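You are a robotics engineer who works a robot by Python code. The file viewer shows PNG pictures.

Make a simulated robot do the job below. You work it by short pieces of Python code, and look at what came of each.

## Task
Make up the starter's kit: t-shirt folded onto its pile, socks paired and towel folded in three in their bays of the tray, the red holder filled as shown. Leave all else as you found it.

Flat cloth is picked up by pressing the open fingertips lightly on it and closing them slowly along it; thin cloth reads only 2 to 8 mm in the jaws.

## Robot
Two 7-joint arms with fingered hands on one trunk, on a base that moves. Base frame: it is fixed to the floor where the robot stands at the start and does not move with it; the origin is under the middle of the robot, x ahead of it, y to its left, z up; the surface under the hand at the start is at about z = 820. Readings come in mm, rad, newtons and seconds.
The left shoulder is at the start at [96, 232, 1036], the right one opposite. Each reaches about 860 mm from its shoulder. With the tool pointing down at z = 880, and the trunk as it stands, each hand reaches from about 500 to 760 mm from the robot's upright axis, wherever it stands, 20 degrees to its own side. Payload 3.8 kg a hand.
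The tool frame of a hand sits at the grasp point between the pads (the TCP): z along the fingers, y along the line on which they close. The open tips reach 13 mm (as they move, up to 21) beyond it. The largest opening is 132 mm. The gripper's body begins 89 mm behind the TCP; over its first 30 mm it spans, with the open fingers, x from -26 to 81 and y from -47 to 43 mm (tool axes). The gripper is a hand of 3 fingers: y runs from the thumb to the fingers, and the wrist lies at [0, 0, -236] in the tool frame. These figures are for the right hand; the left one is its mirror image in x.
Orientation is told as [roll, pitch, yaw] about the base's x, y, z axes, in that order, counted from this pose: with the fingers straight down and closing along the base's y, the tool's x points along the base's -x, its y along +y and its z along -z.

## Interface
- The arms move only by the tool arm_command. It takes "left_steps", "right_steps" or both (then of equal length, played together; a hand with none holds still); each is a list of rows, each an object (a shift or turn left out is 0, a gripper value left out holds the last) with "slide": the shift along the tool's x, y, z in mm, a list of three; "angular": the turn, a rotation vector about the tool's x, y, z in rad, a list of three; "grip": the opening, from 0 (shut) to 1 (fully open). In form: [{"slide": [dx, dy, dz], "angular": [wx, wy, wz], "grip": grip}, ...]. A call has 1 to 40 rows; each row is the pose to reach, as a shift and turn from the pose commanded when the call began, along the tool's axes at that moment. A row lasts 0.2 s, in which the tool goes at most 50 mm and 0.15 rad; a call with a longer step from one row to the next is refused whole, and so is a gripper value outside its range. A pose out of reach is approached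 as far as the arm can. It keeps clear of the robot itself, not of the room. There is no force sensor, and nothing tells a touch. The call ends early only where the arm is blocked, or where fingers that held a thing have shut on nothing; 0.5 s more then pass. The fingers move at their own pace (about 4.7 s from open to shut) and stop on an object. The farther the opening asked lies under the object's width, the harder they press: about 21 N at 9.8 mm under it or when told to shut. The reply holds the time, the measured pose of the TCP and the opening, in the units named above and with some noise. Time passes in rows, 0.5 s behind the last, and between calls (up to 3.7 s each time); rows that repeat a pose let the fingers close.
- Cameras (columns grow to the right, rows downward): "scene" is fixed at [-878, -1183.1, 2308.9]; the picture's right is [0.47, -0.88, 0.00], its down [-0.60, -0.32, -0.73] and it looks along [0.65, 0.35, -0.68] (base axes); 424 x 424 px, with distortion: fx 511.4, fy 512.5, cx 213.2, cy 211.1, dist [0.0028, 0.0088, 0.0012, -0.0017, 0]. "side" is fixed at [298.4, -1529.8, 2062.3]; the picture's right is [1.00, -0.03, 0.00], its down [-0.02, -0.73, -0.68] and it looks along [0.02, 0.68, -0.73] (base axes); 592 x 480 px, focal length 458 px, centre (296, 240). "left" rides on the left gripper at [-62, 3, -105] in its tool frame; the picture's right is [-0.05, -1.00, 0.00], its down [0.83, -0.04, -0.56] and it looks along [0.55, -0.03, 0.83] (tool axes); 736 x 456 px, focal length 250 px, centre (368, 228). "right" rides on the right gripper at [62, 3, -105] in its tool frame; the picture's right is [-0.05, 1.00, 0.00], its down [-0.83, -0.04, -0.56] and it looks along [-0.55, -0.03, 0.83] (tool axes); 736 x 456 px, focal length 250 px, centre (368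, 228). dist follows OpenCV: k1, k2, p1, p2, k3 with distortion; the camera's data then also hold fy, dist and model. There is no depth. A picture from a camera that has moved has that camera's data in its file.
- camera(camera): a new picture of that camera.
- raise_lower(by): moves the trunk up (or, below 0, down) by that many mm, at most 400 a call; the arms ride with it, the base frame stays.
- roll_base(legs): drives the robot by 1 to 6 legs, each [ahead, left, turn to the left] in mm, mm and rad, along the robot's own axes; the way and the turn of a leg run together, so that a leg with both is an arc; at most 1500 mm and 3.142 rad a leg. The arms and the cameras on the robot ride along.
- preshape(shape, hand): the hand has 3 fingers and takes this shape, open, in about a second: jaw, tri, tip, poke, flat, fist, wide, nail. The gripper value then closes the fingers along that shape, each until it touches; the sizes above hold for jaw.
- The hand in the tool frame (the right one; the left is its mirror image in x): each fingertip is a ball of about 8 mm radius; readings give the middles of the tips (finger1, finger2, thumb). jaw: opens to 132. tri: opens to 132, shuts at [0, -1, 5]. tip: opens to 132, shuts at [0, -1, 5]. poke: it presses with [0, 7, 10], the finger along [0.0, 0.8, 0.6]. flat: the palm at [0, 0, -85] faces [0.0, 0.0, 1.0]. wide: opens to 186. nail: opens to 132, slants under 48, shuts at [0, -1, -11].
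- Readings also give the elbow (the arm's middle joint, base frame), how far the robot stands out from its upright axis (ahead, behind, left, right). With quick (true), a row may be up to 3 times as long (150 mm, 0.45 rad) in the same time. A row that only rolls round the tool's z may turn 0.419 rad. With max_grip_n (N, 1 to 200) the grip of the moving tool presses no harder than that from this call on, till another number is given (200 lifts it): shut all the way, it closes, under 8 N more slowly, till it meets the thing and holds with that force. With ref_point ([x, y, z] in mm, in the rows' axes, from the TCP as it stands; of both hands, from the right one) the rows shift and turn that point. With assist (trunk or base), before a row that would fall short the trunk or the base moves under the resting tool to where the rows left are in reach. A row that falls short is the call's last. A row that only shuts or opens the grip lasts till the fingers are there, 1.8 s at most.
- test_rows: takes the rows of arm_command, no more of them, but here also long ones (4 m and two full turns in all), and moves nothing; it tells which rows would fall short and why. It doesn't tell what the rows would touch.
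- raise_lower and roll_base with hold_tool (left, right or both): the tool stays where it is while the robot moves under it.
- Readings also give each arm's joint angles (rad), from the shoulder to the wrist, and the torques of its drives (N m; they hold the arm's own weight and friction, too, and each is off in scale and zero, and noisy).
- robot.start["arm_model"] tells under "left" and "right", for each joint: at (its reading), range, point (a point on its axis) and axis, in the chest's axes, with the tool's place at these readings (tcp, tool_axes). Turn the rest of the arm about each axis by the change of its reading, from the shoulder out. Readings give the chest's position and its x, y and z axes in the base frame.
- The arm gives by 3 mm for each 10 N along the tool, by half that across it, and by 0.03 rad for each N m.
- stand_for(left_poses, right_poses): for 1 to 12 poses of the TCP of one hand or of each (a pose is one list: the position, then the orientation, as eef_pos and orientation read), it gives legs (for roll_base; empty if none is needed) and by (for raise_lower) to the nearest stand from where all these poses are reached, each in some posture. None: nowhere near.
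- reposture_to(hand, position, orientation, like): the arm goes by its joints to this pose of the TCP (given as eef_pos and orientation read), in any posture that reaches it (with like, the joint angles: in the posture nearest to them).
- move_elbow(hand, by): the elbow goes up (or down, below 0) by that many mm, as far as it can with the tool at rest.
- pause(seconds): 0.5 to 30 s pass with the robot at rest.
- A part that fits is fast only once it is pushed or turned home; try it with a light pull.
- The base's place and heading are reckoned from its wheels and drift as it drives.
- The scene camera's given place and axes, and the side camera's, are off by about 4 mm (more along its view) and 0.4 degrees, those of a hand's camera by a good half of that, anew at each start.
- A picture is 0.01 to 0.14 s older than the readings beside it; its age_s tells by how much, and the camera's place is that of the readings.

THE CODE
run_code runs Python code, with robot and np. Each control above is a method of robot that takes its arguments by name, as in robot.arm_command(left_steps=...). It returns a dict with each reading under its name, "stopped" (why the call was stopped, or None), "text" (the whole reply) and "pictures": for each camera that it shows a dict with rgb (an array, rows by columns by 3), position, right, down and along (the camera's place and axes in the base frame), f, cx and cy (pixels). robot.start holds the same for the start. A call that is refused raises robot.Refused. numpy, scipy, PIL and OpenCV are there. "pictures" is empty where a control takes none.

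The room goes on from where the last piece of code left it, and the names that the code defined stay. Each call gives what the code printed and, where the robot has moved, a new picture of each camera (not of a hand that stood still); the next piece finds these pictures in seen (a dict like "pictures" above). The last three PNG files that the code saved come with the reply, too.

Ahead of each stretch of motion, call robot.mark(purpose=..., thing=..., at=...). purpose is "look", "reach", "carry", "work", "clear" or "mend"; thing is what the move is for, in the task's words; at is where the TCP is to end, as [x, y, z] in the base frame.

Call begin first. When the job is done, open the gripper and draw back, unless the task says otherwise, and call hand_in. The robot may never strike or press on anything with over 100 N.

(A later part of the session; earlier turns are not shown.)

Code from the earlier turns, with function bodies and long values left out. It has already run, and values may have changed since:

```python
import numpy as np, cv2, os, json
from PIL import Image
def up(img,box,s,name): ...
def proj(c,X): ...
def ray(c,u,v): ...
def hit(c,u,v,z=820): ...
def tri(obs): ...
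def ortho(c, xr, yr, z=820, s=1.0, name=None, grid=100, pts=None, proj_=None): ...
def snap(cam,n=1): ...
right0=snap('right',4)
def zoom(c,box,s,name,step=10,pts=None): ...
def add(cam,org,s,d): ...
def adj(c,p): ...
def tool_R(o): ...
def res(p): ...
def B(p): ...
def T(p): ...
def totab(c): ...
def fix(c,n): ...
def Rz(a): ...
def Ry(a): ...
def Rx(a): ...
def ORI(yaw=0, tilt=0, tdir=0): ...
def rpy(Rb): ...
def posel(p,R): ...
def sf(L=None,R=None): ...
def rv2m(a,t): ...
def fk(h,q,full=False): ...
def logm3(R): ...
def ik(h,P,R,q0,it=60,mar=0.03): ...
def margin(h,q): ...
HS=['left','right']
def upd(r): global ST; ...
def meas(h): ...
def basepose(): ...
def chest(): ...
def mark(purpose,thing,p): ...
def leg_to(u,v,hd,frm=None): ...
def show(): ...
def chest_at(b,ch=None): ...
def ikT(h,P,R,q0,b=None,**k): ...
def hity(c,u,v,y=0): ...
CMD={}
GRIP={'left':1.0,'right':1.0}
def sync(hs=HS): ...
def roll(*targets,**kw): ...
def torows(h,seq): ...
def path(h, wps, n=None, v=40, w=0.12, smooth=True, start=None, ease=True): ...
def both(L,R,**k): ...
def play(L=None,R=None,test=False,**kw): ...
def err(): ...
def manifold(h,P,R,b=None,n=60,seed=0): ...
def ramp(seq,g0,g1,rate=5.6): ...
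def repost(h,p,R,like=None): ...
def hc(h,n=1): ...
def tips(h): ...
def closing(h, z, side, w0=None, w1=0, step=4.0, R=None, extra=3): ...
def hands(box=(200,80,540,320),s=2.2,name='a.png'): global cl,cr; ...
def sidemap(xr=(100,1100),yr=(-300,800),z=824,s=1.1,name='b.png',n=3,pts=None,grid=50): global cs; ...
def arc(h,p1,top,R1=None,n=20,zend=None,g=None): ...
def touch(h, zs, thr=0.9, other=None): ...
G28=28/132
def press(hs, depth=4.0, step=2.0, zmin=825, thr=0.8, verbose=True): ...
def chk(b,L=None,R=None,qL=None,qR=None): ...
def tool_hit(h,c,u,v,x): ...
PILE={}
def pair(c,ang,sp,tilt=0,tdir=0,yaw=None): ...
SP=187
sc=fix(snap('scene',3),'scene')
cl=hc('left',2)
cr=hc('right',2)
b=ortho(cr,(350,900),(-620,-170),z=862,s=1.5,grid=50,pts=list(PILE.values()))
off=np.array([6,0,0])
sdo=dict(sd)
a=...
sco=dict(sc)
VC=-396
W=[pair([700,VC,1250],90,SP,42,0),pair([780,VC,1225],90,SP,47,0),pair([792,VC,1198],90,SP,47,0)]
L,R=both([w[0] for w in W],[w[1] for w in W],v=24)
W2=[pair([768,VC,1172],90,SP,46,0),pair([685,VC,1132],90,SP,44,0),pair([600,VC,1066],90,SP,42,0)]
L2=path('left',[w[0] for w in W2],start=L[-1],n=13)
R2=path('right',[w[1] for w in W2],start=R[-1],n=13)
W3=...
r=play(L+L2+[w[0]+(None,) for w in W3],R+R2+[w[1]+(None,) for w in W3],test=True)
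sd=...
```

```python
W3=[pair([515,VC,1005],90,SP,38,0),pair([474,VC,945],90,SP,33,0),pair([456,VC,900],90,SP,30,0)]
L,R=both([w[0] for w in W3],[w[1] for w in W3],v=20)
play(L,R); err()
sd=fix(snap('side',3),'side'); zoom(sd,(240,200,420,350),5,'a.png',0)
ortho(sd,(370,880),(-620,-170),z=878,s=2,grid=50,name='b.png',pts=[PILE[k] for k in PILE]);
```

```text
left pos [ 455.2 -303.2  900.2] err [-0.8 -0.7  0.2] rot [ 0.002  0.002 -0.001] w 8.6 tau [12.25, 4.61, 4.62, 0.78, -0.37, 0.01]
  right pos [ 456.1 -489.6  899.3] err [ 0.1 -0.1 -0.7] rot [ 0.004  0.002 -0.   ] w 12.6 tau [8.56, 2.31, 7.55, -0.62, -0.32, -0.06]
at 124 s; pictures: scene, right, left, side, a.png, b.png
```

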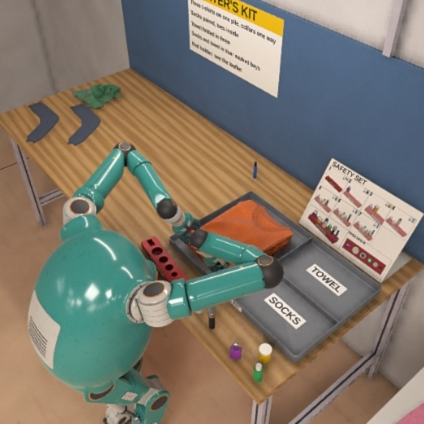

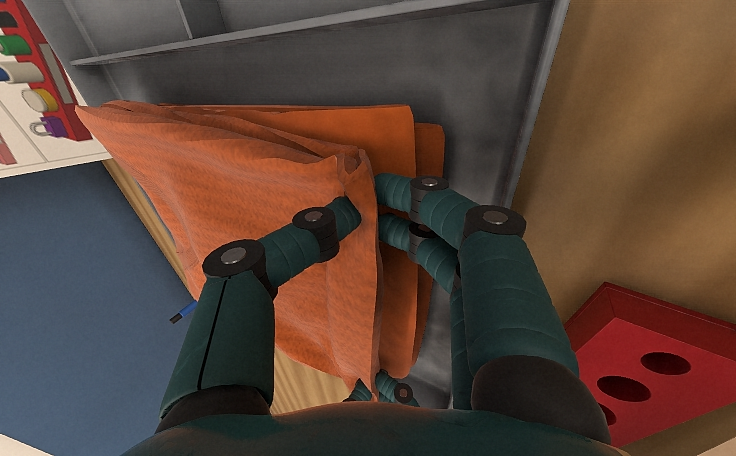

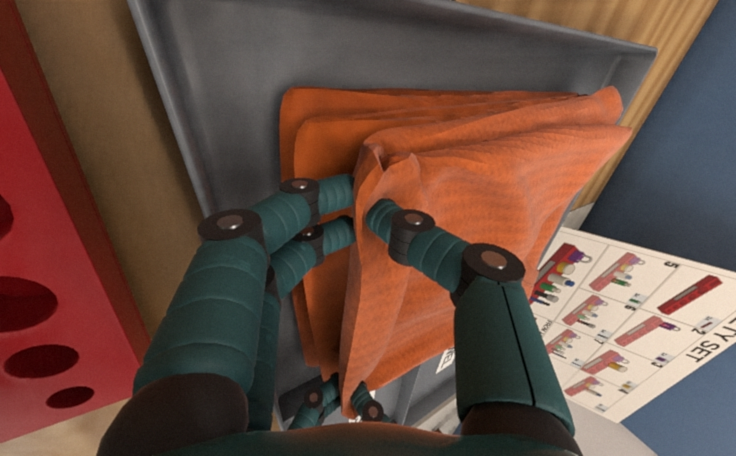

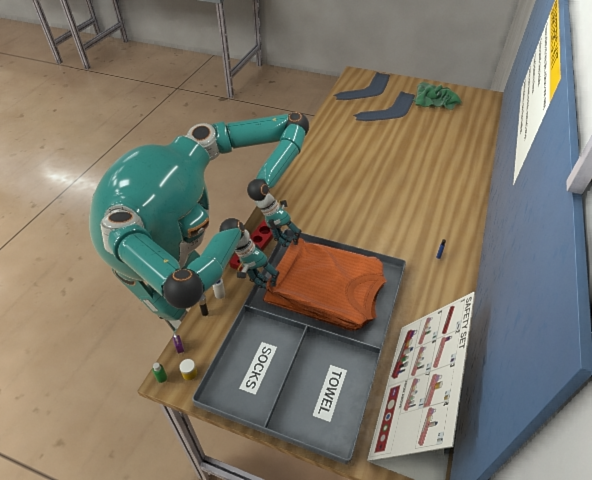

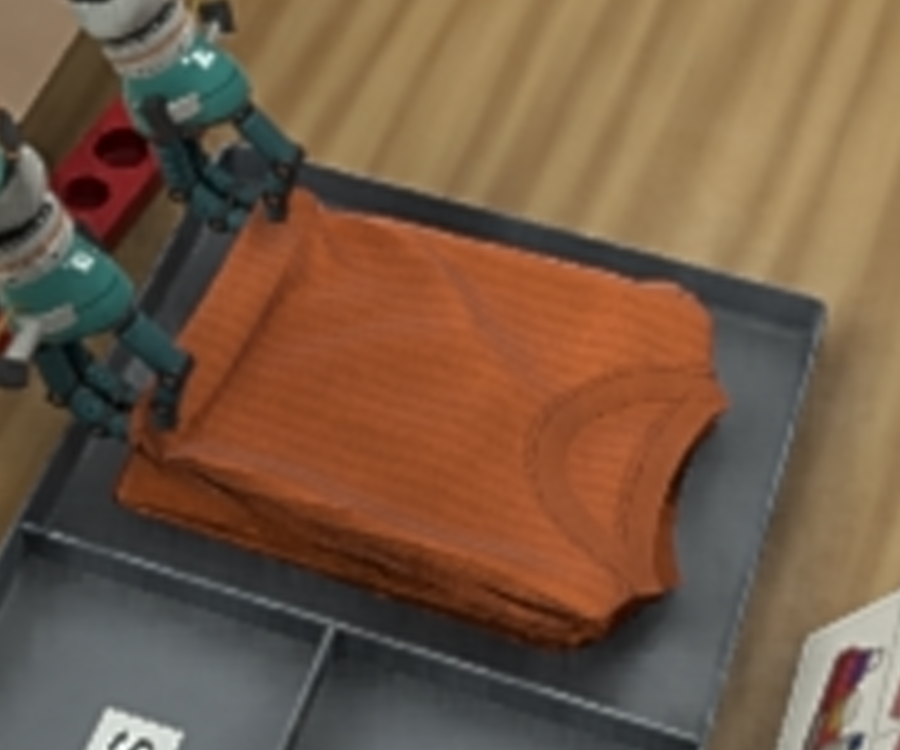

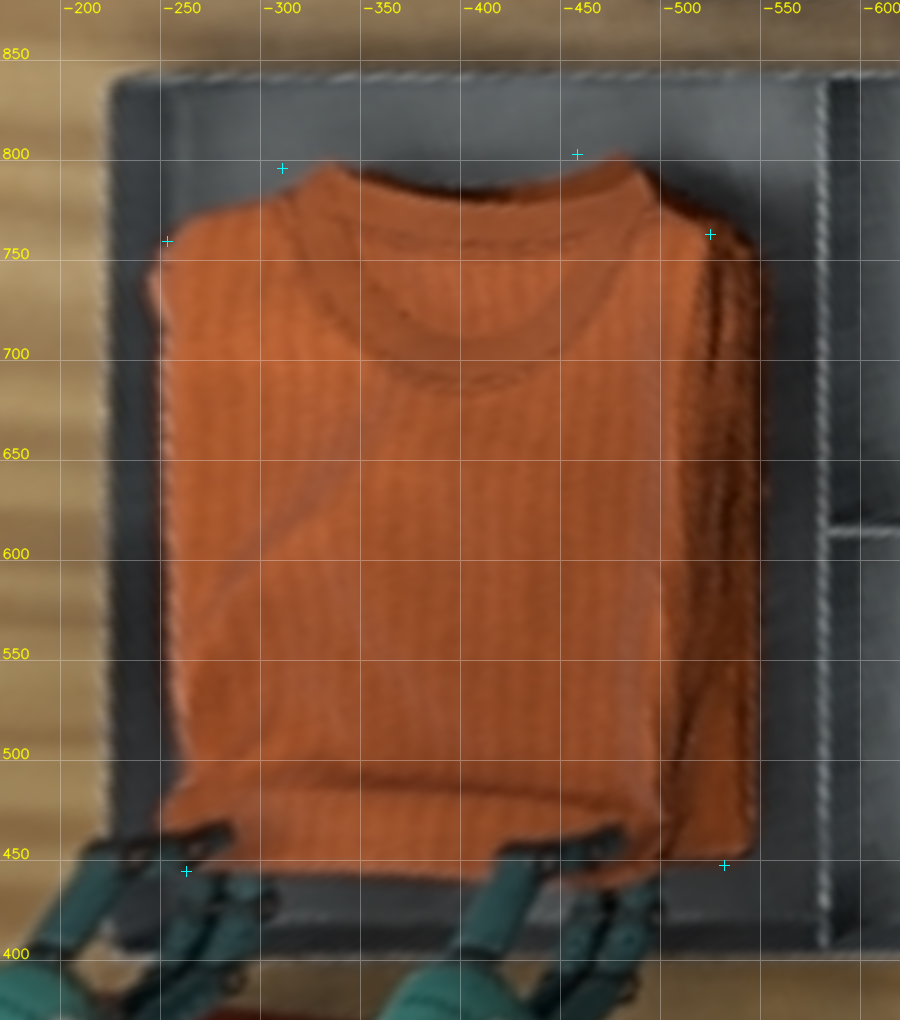

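```python
mark('clear','t-shirt',[440,VC+SP/2,1010])
g0=10/132
W=[pair([455,VC,892],90,SP,30,0)+(12/132,),pair([452,VC,892],90,SP,30,0)+(38/132,),pair([424,VC,900],90,SP,24,0)+(46/132,),pair([418,VC,945],90,SP,18,0)+(50/132,),pair([440,VC,1010],90,SP,8,0)+(50/132,)]
GRIP['left']=GRIP['right']=6/132
L,R=both([(w[0][0],w[0][1],w[2]) for w in W],[(w[1][0],w[1][1],w[2]) for w in W],v=22)
r=play(L,R,test=True)
if 'every row' in r['text']:
    play(L,R); err()
    sd=fix(snap('side',3),'side'); zoom(sd,(240,200,420,350),5,'a.png',0)
    sc=fix(snap('scene',3),'scene'); zoom(sc,(170,180,310,300),6,'b.png',0)
    ortho(fix(snap('side',5),'side'),(220,950),(550,1200),z=824,s=1.6,grid=50,name='c.png');
```

```text
TEST 15 rows: every row is in reach
left fingertips at the last pose, as now bent (base frame): [[284.0, -434.0, 1005.0], [276.0, -457.0, 1005.0], [297.0, -453.0, 1009.0]]
right fingertips at the last pose, as now bent (base frame): [[203.0, -629.0, 1004.0], [213.0, -606.0, 1004.0], [227.0, -625.0, 1010.0]]
  left pos [ 439.4 -302.7 1010.6] err [-0.6 -0.2  0.6] rot [-0.004  0.004 -0.002] w 49.0 tau [13.37, 3.97, 5.44, -0.66, -0.23, -0.15]
  right pos [ 440.  -489.5 1010.1] err [-0.   0.   0.1] rot [-0.    -0.    -0.002] w 48.2 tau [9.1, 2.63, 7.63, -1.44, -0.23, -0.14]
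at 128 s; pictures: scene, right, left, side, a.png, b.png, c.png
```

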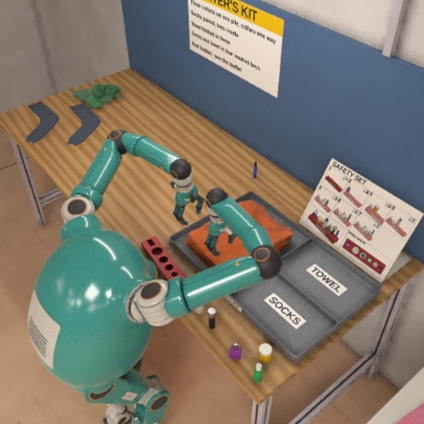

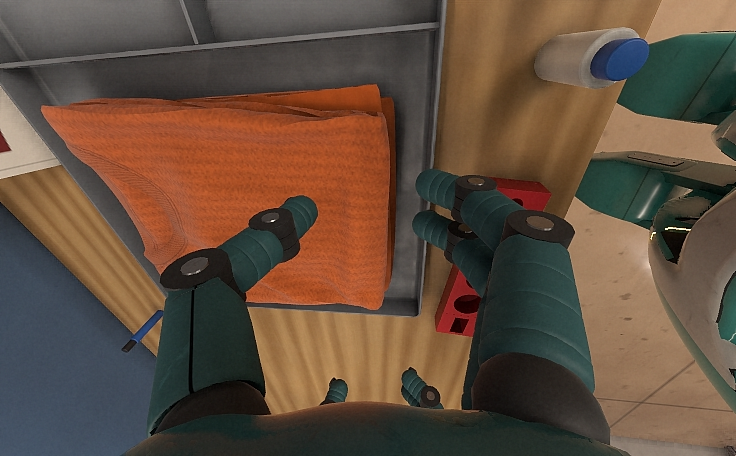

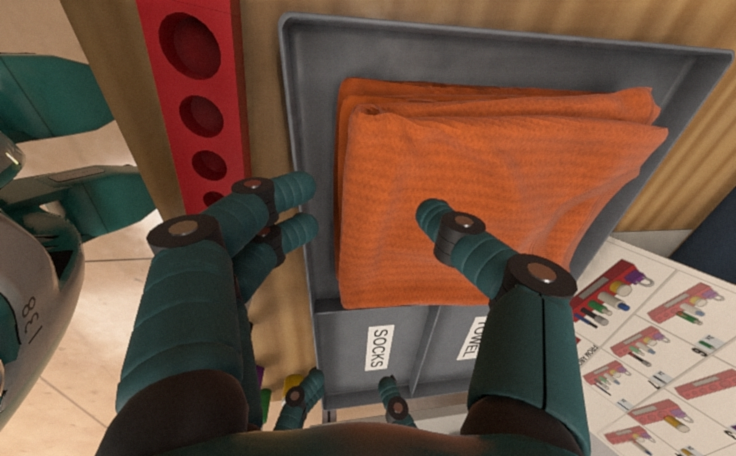

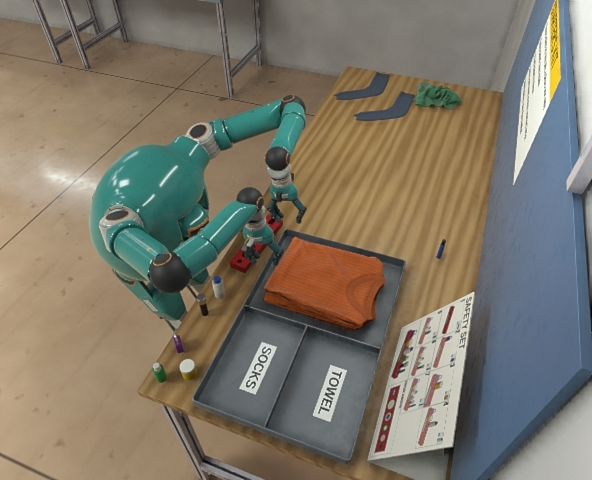

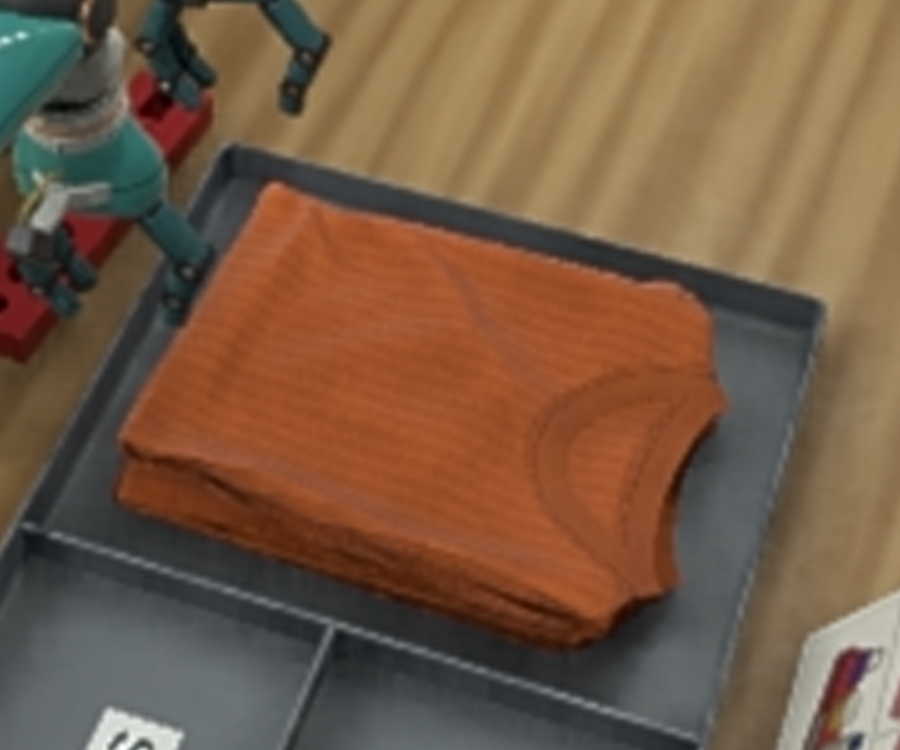

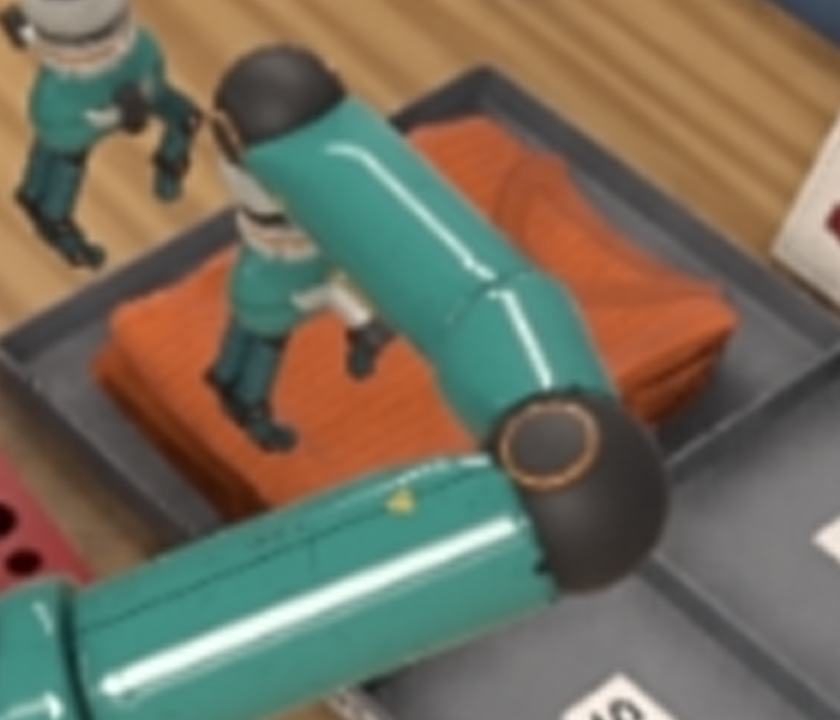

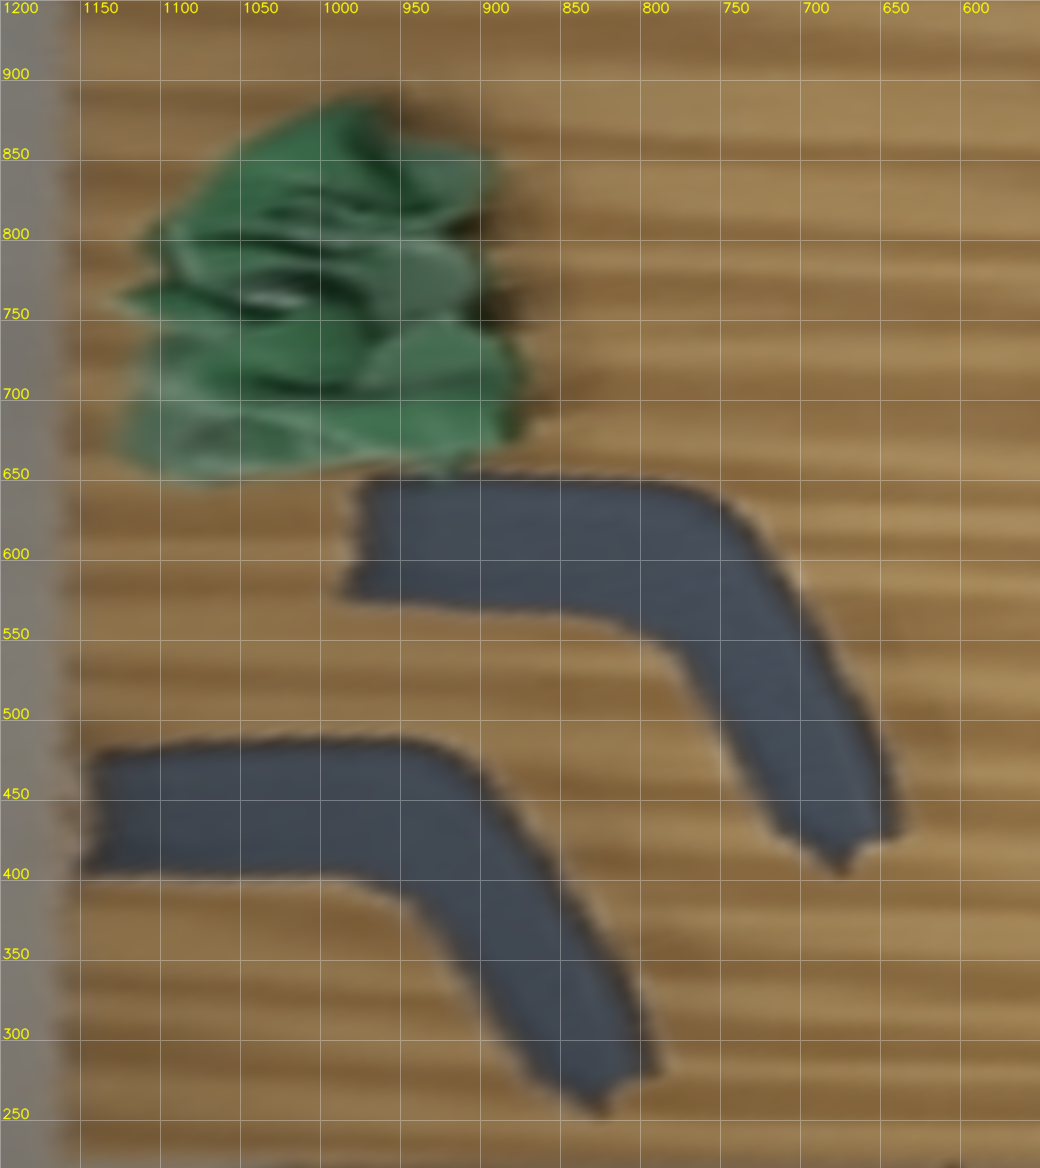

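```python
KEEP={'l1':hc('left',4),'r1':hc('right',4)}
sd=fix(snap('side',3),'side')
for uv in [(130,38),(200,52),(300,72),(258,65),(232,88)]: print(uv,np.round(hit(sd,*uv,0)))
sc=fix(snap('scene',3),'scene')
for uv in [(45,228)]: print('left front leg foot',np.round(hit(sc,*uv,0)))
zoom(sc,(0,60,160,260),5,'a.png',10)
c=right0; zoom(KEEP['l1'],(530,220,736,456),4,'b.png',0)
```

```text
(130, 38) [-2526.  2617.     0.]
(200, 52) [-1665.  2576.     0.]
(300, 72) [-573. 2525.    0.]
(258, 65) [-1002.  2519.     0.]
(232, 88) [-1042.  2039.     0.]
left front leg foot [ 280. 1085.    0.]
at 128 s; pictures: a.png, b.png
```

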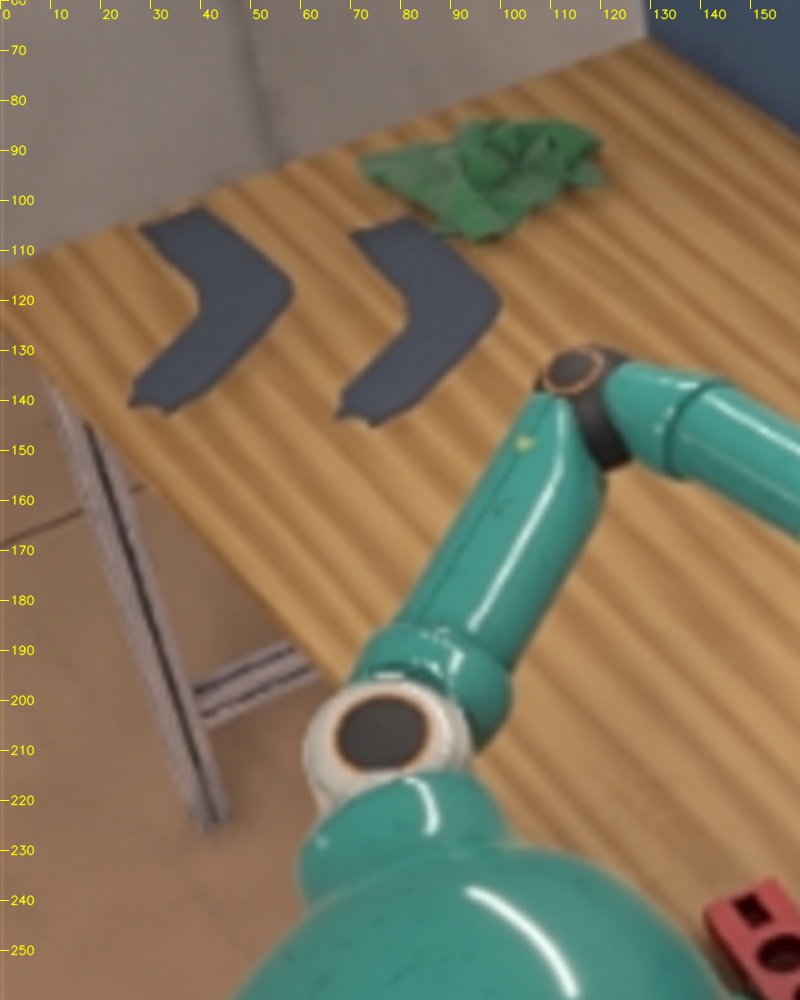

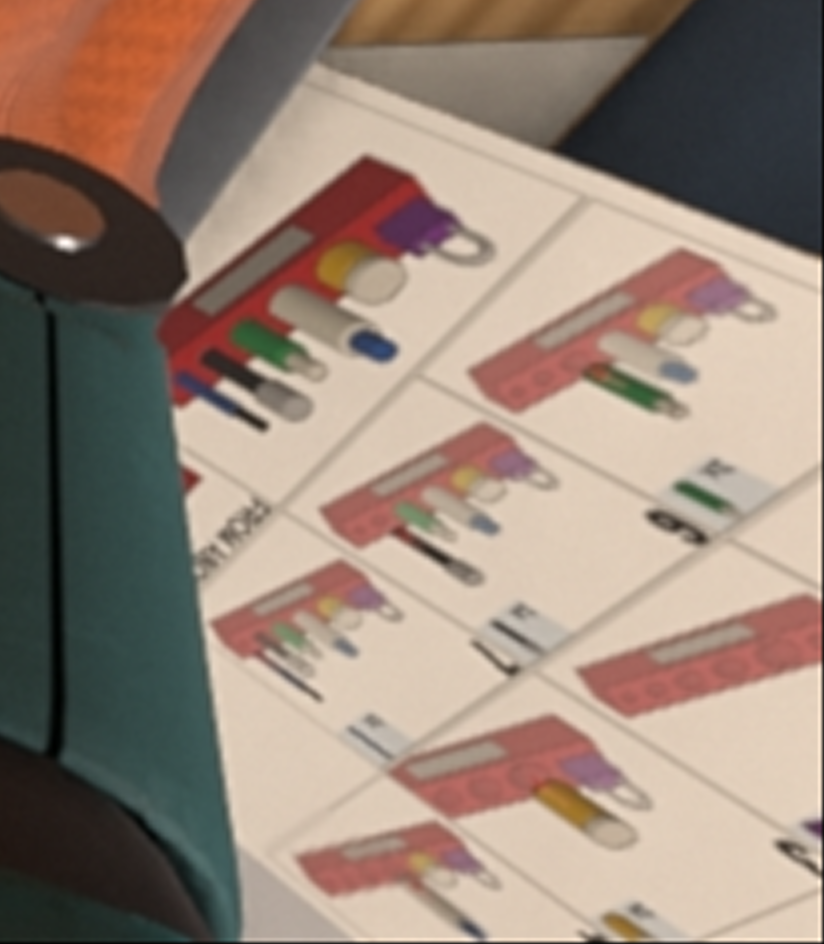

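```python
mark('reach','socks',[443,1105,900])
r=roll((-45,1000,-15)); sync(); show()
L,R=both([([443,1100,930],ORI(2),G28)],[([295,850,930],ORI(118),G28)],v=32)
r=play(L,R,test=True)
if 'every row' in r['text']:
    play(L,R); err()
    cl=hc('left',3);cr=hc('right',3)
    a=ortho(cl,(230,700),(740,1200),z=825,s=1.6,grid=50,pts=list(tips('left'))); b=ortho(cr,(230,700),(740,1200),z=825,s=1.6,grid=50,pts=list(tips('right')))
    Image.fromarray(np.hstack([a,b])).save('c.png')
```

```text
t 140.8 base [ -46.7 1058.8  -14. ] stopped None
  left [ 401.6 1056.1 1010.3] z [ 0.13 -0.03 -0.99] y [-0.96  0.24 -0.14] w 49.0 q [ 2.05  1.08 -1.26  2.05 -1.39  1.58  1.44]
  right [ 358.1  874.2 1010.3] z [ 0.14 -0.03 -0.99] y [-0.96  0.24 -0.14] w 48.2 q [ 2.13  1.03 -1.36  2.02 -1.37  1.52  1.46]
TEST 14 rows: every row is in reach
left fingertips at the last pose, as now bent (base frame): [[855.0, 870.0, 925.0], [833.0, 879.0, 925.0], [820.0, 812.0, 926.0]]
right fingertips at the last pose, as now bent (base frame): [[568.0, 656.0, 924.0], [566.0, 679.0, 925.0], [634.0, 674.0, 926.0]]
  left pos [ 443.1 1099.6  930. ] err [ 0.1 -0.4 -0. ] rot [ 0.002 -0.002  0.003] w 28.4 tau [14.34, 4.87, 6.02, 0.01, 0.01, -0.02]
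  right pos [295.1 849.7 929.5] err [ 0.1 -0.3 -0.5] rot [ 0.003 -0.002  0.001] w 29.5 tau [8.57, 2.44, 8.1, -1.17, -0.09, -0.03]
at 144 s; pictures: scene, right, left, side, c.png
```

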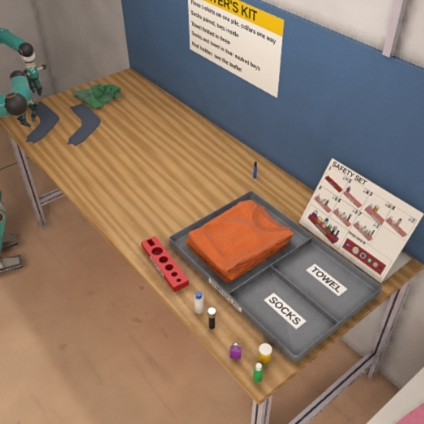

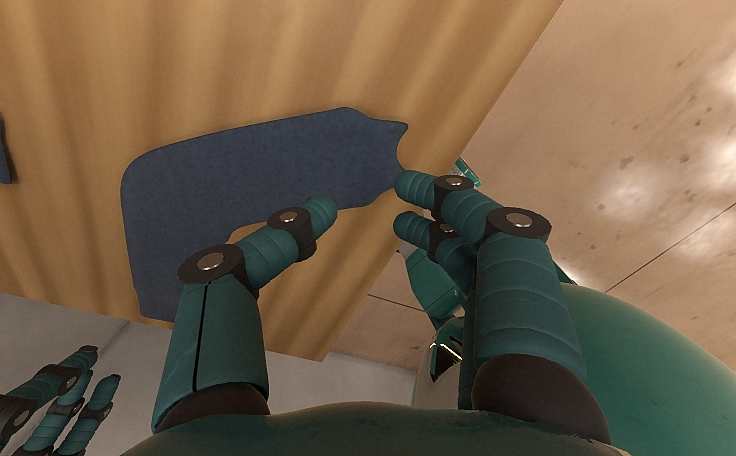

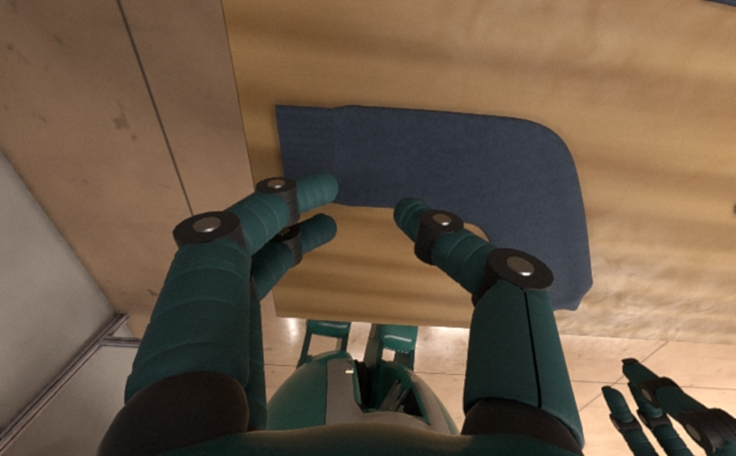

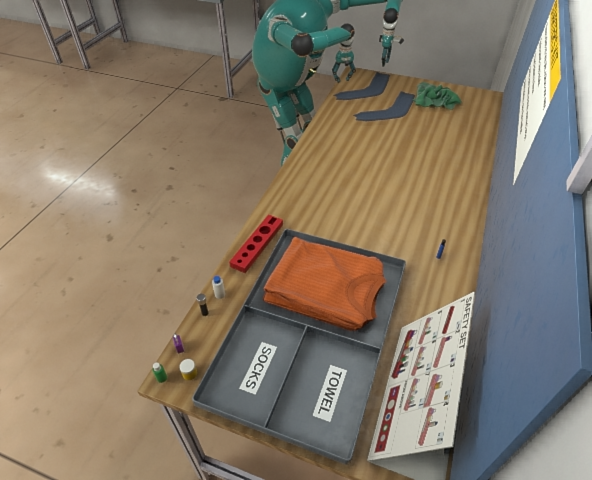

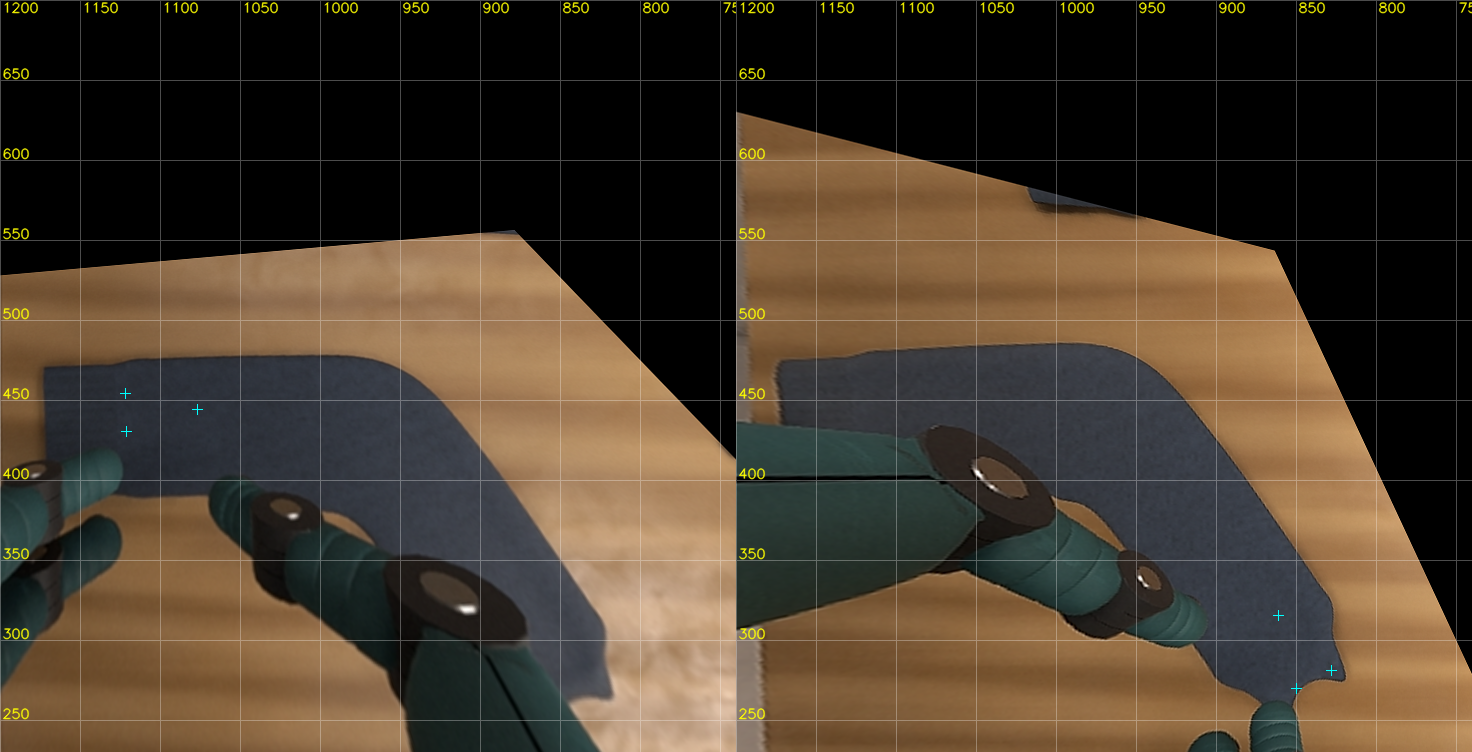

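```python
mark('reach','socks',[433,1140,838])
L,R=both([([434,1138,880],ORI(0)),([433,1140,842],ORI(0))],[([299,862,880],ORI(125)),([299,863,846],ORI(125))],v=26)
play(L,R)
d=press(HS,4.0,step=4.0); print(d); err()
L=closing('left',CMD['left'][0][2]-1,-1,step=3.5);R=closing('right',CMD['right'][0][2]-1,-1,step=3.5)
play(L,R); err()
PA={h:CMD[h][0].copy() for h in HS}
mark('carry','socks',[470,1100,960])
L,R=both([(PA['left']+[2,-2,25],),(PA['left']+[25,-5,95],),(PA['left']+[55,-22,150],)],[(PA['right']+[2,2,25],),(PA['right']+[28,-5,95],),(PA['right']+[58,-22,150],)],v=22)
play(L,R); err()
zoom(fix(snap('side',3),'side'),(310,30,450,140),7,'a.png',0);
```

```text
left 838.0 e 0.3   right 842.0 e -0.3
   left 834.0 e 3.4   right 838.0 e 1.0
   left 833.4 e 4.3   right 835.0 e 2.9
   left 833.4 e 4.3   right 833.9 e 4.0
{'left': np.float64(837.6999999999999), 'right': np.float64(837.8999999999999)}
  left pos [ 433.2 1139.   837.7] err [ 0.2 -1.   4.3] rot [-0.004 -0.003 -0.002] w 27.0 tau [9.03, 4.55, 2.68, 0.79, 0.01, -0.41]
  right pos [299.  863.3 837.9] err [0.  0.3 4. ] rot [ 0.001 -0.002 -0.001] w 26.6 tau [6.23, 1.57, 4.17, -0.09, -0.14, -0.32]
  left pos [ 433.4 1127.7  835.5] err [ 0.4 -0.3  3.1] rot [-0.004 -0.003  0.   ] w 7.2 tau [10.88, 4.78, 3.72, 1.02, 0.1, -0.35]
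  right pos [308.1 870.  836.3] err [-0.8  0.1  3.4] rot [0.002 0.001 0.001] w 8.6 tau [7.09, 2.31, 5.0, -0.39, -0.45, -0.47]
  left pos [ 487.7 1105.7  983.4] err [-0.3 -0.3  1. ] rot [-0.004 -0.002 -0.003] w 6.8 tau [14.98, 5.02, 5.27, -0.26, -0.11, -0.1]
  right pos [366.8 847.2 983.1] err [-0.1 -0.6  0.2] rot [-0.002 -0.002 -0.   ] w 4.7 tau [9.55, 2.24, 8.39, -1.24, -0.23, -0.1]
at 153 s; pictures: scene, right, left, side, a.png
```

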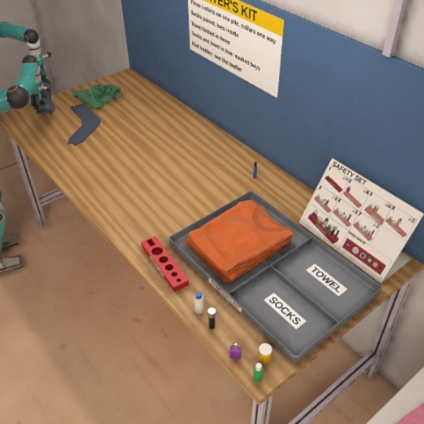

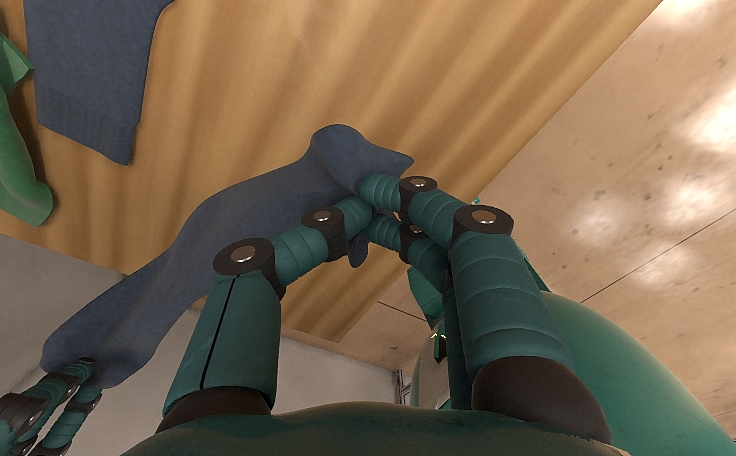

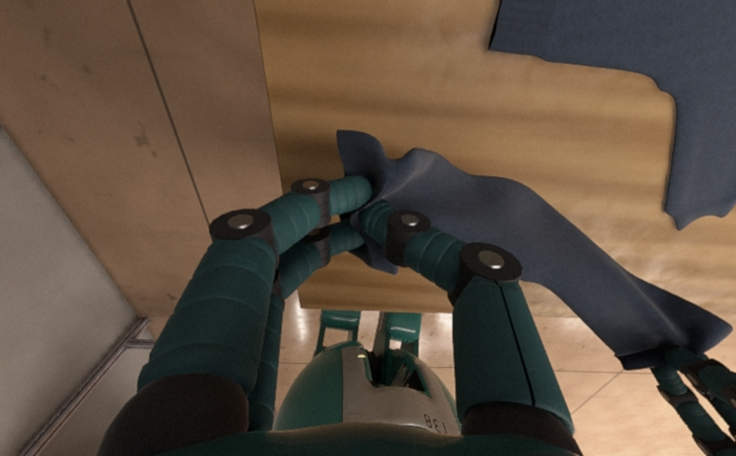

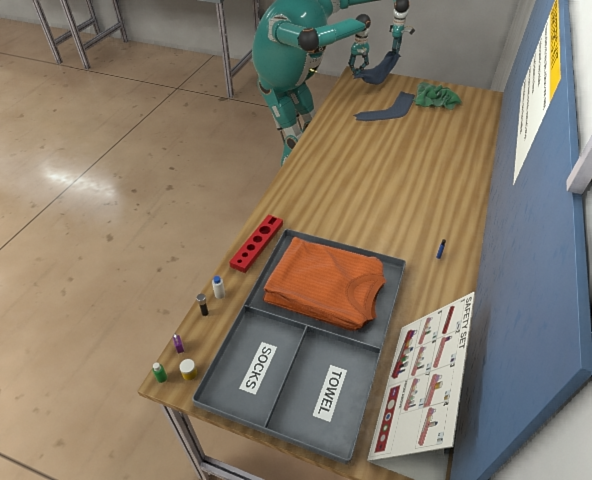

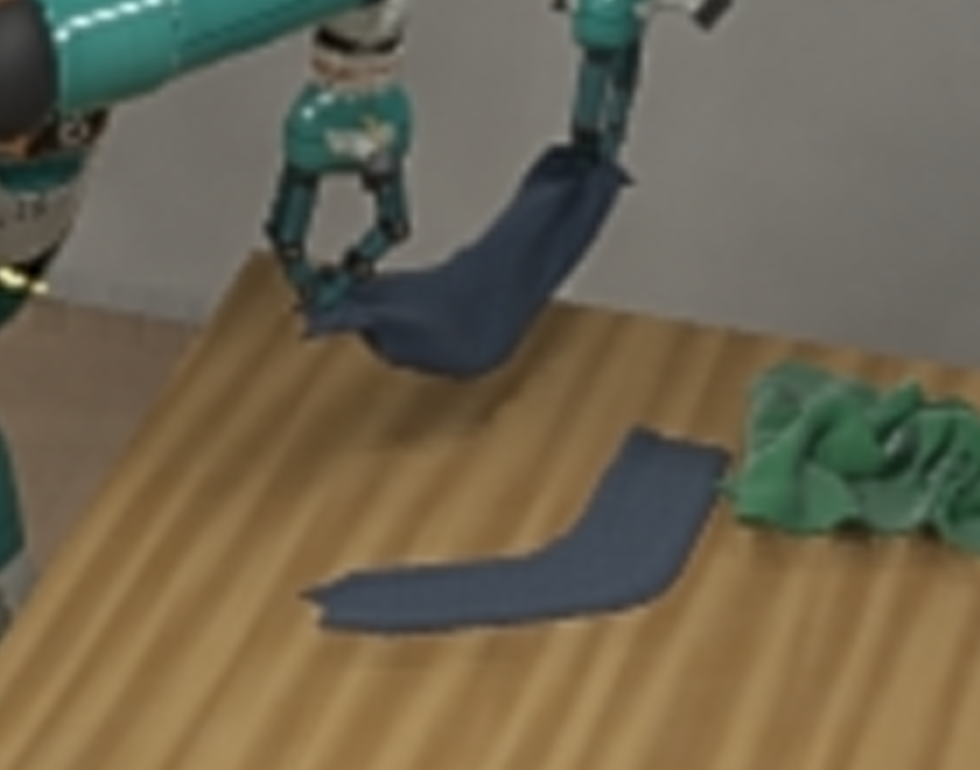

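```python
cl=hc('left',3);cr=hc('right',3)
print('B cuff near',hit(cl,490,49,825),hit(cr,129,165,825),'far',hit(cr,37,123,825))
print('B toe',hit(cl,678,229,825),hit(cl,728,216,825))
print('heel',tri([(cl,510,180),(cr,203,203)]),tri([(cl,525,186),(cr,212,196)]))
a=ortho(cl,(230,720),(620,1200),z=825,s=1.3,grid=50,pts=list(tips('left'))); b=ortho(cr,(230,720),(620,1200),z=825,s=1.3,grid=50,pts=list(tips('right')))
Image.fromarray(np.hstack([a,b])).save('c.png')
sd=fix(snap('side',3),'side'); sdo=dict(sd); sdo['position']=sd['position']+np.array([-6,34,0])
print(tri([(sdo,310+485/7,30+372/7),(cr,212,196)]),tri([(sdo,310+485/7,30+372/7),(cl,520,184)]))
```

```text
B cuff near [ 562.88608846 1004.34546826  825.        ] [ 569.07169039 1011.18470725  825.        ] far [ 649.51679723 1011.23053063  825.        ]
B toe [391.64323711 707.05617132 825.        ] [413.08799263 659.718158   825.        ]
heel (array([469.83561247, 975.05998008, 876.91716403]), array([3.6, 3.6])) (array([464.60535823, 960.99951389, 878.75912697]), array([2.6, 2.6]))
(array([464.35176676, 955.96095001, 881.66677461]), array([1.7, 1.7])) (array([461.94016994, 964.85069659, 875.3308038 ]), array([0.6, 0.6]))
at 154 s; pictures: c.png
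```

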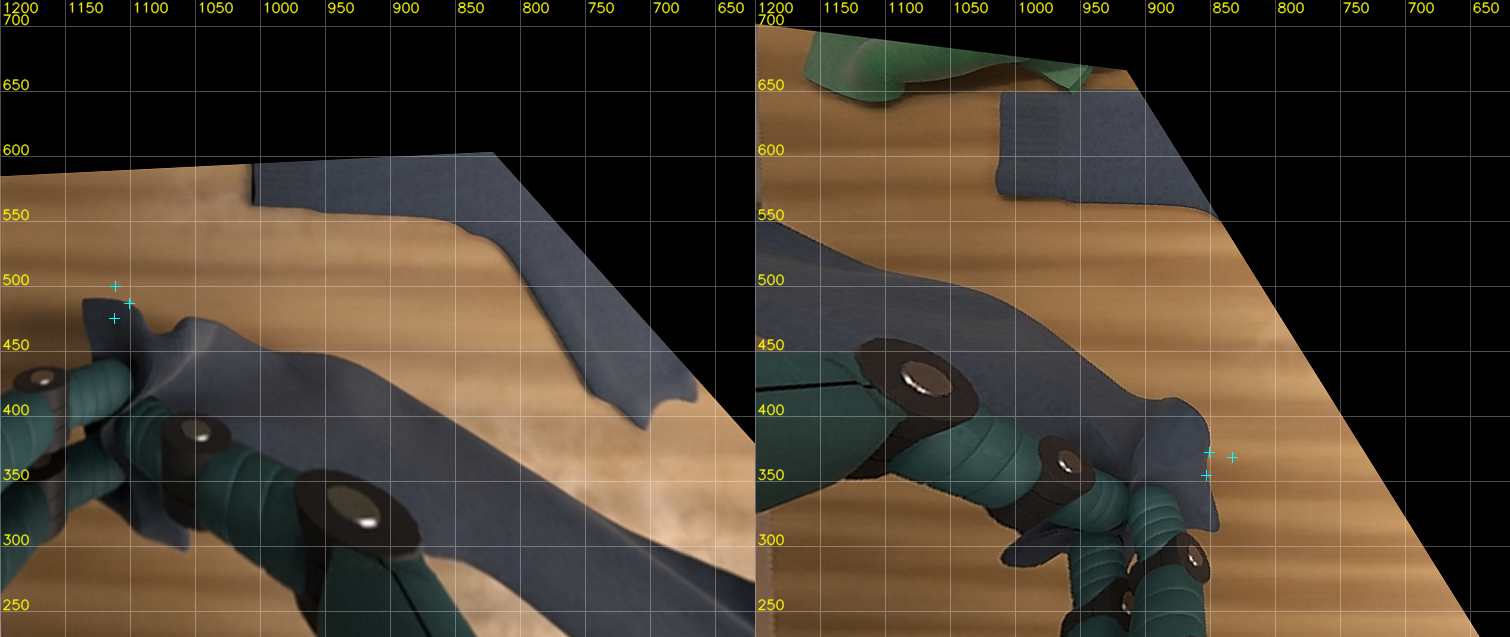

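```python
FL=np.array([602,961,0.]);FR=np.array([460,717,0.]); ch=(FL-FR)/np.linalg.norm(FL-FR); nn=np.array([ch[1],-ch[0],0])
print(np.linalg.norm(FL-FR),np.linalg.norm((PA['left']-PA['right'])[:2]))
prof=[(62,968,8),(68,936,9),(38,915,5),(12,880,0),(0,846,0)]
L,R=both([(FL+nn*o+[0,0,z],ORI(3,t,-20)) for o,z,t in prof],[(FR+nn*o+[0,0,z],ORI(128,t,-20)) for o,z,t in prof],v=18)
r=play(L,R,test=True)
if 'every row' in r['text']:
    mark('carry','socks',L[-1][0]); play(L,R); err()
    cl=hc('left',3);cr=hc('right',3)
    a=ortho(cl,(350,720),(620,1060),z=826,s=1.7,grid=50); b=ortho(cr,(350,720),(620,1060),z=826,s=1.7,grid=50)
    Image.fromarray(np.hstack([a,b])).save('c.png')
    zoom(fix(snap('side',3),'side'),(330,50,450,140),8,'a.png',0);
```

```text
282.3118842698621 286.4309007254175
TEST 26 rows: left hand would fall short: row 13, 14, 15, 16, 17, 18, 19, 20 (row 13: the arm is stretched; short by 9.0 mm and 0.0 rad; another posture of the arm reaches the last pose; with assist the robot looks for a place from which the rows are in reach)
left fingertips at the last pose, as now bent (base frame): [[939.0, 656.0, 843.0], [917.0, 665.0, 843.0], [924.0, 649.0, 846.0]]
right fingertips at the last pose, as now bent (base frame): [[698.0, 471.0, 843.0], [692.0, 494.0, 843.0], [707.0, 486.0, 845.0]]
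at 154 s; pictures: scene, side
```

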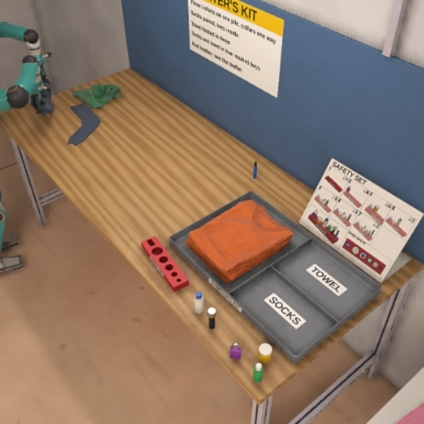

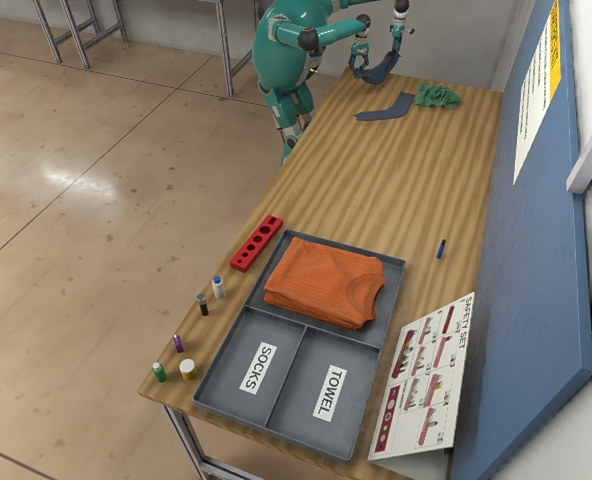

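```python
FL=FL+ch*1.5;FR=FR-ch*1.5
prof=[(58,968,20),(64,936,21),(38,915,14),(12,880,6),(0,846,0)]
L,R=both([(FL+nn*o+[0,0,z],ORI(3,t,-20)) for o,z,t in prof],[(FR+nn*o+[0,0,z],ORI(128,t*0.6,-20)) for o,z,t in prof],v=18)
r=play(L,R,test=True)
if 'every row' in r['text']:
    mark('carry','socks',L[-1][0]); play(L,R); err()
    cl=hc('left',3);cr=hc('right',3)
    a=ortho(cl,(350,720),(620,1060),z=826,s=1.7,grid=50); b=ortho(cr,(350,720),(620,1060),z=826,s=1.7,grid=50)
    Image.fromarray(np.hstack([a,b])).save('c.png')
    zoom(fix(snap('side',3),'side'),(330,50,450,140),8,'a.png',0);
```

```text
TEST 25 rows: every row is in reach
left fingertips at the last pose, as now bent (base frame): [[940.0, 657.0, 843.0], [918.0, 666.0, 843.0], [925.0, 650.0, 846.0]]
right fingertips at the last pose, as now bent (base frame): [[697.0, 470.0, 843.0], [691.0, 493.0, 843.0], [705.0, 485.0, 845.0]]
  left pos [604.  961.9 846.1] err [ 1.3 -0.4  0.1] rot [ 0.002 -0.005  0.003] w 6.8 tau [20.2, 5.55, 2.82, 0.4, -0.06, -0.05]
  right pos [459.6 716.  845.9] err [ 0.3  0.3 -0.1] rot [-0.003 -0.005  0.001] w 4.3 tau [11.23, 3.91, 8.46, -0.54, -0.17, -0.1]
at 160 s; pictures: scene, right, left, side, c.png, a.png
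```

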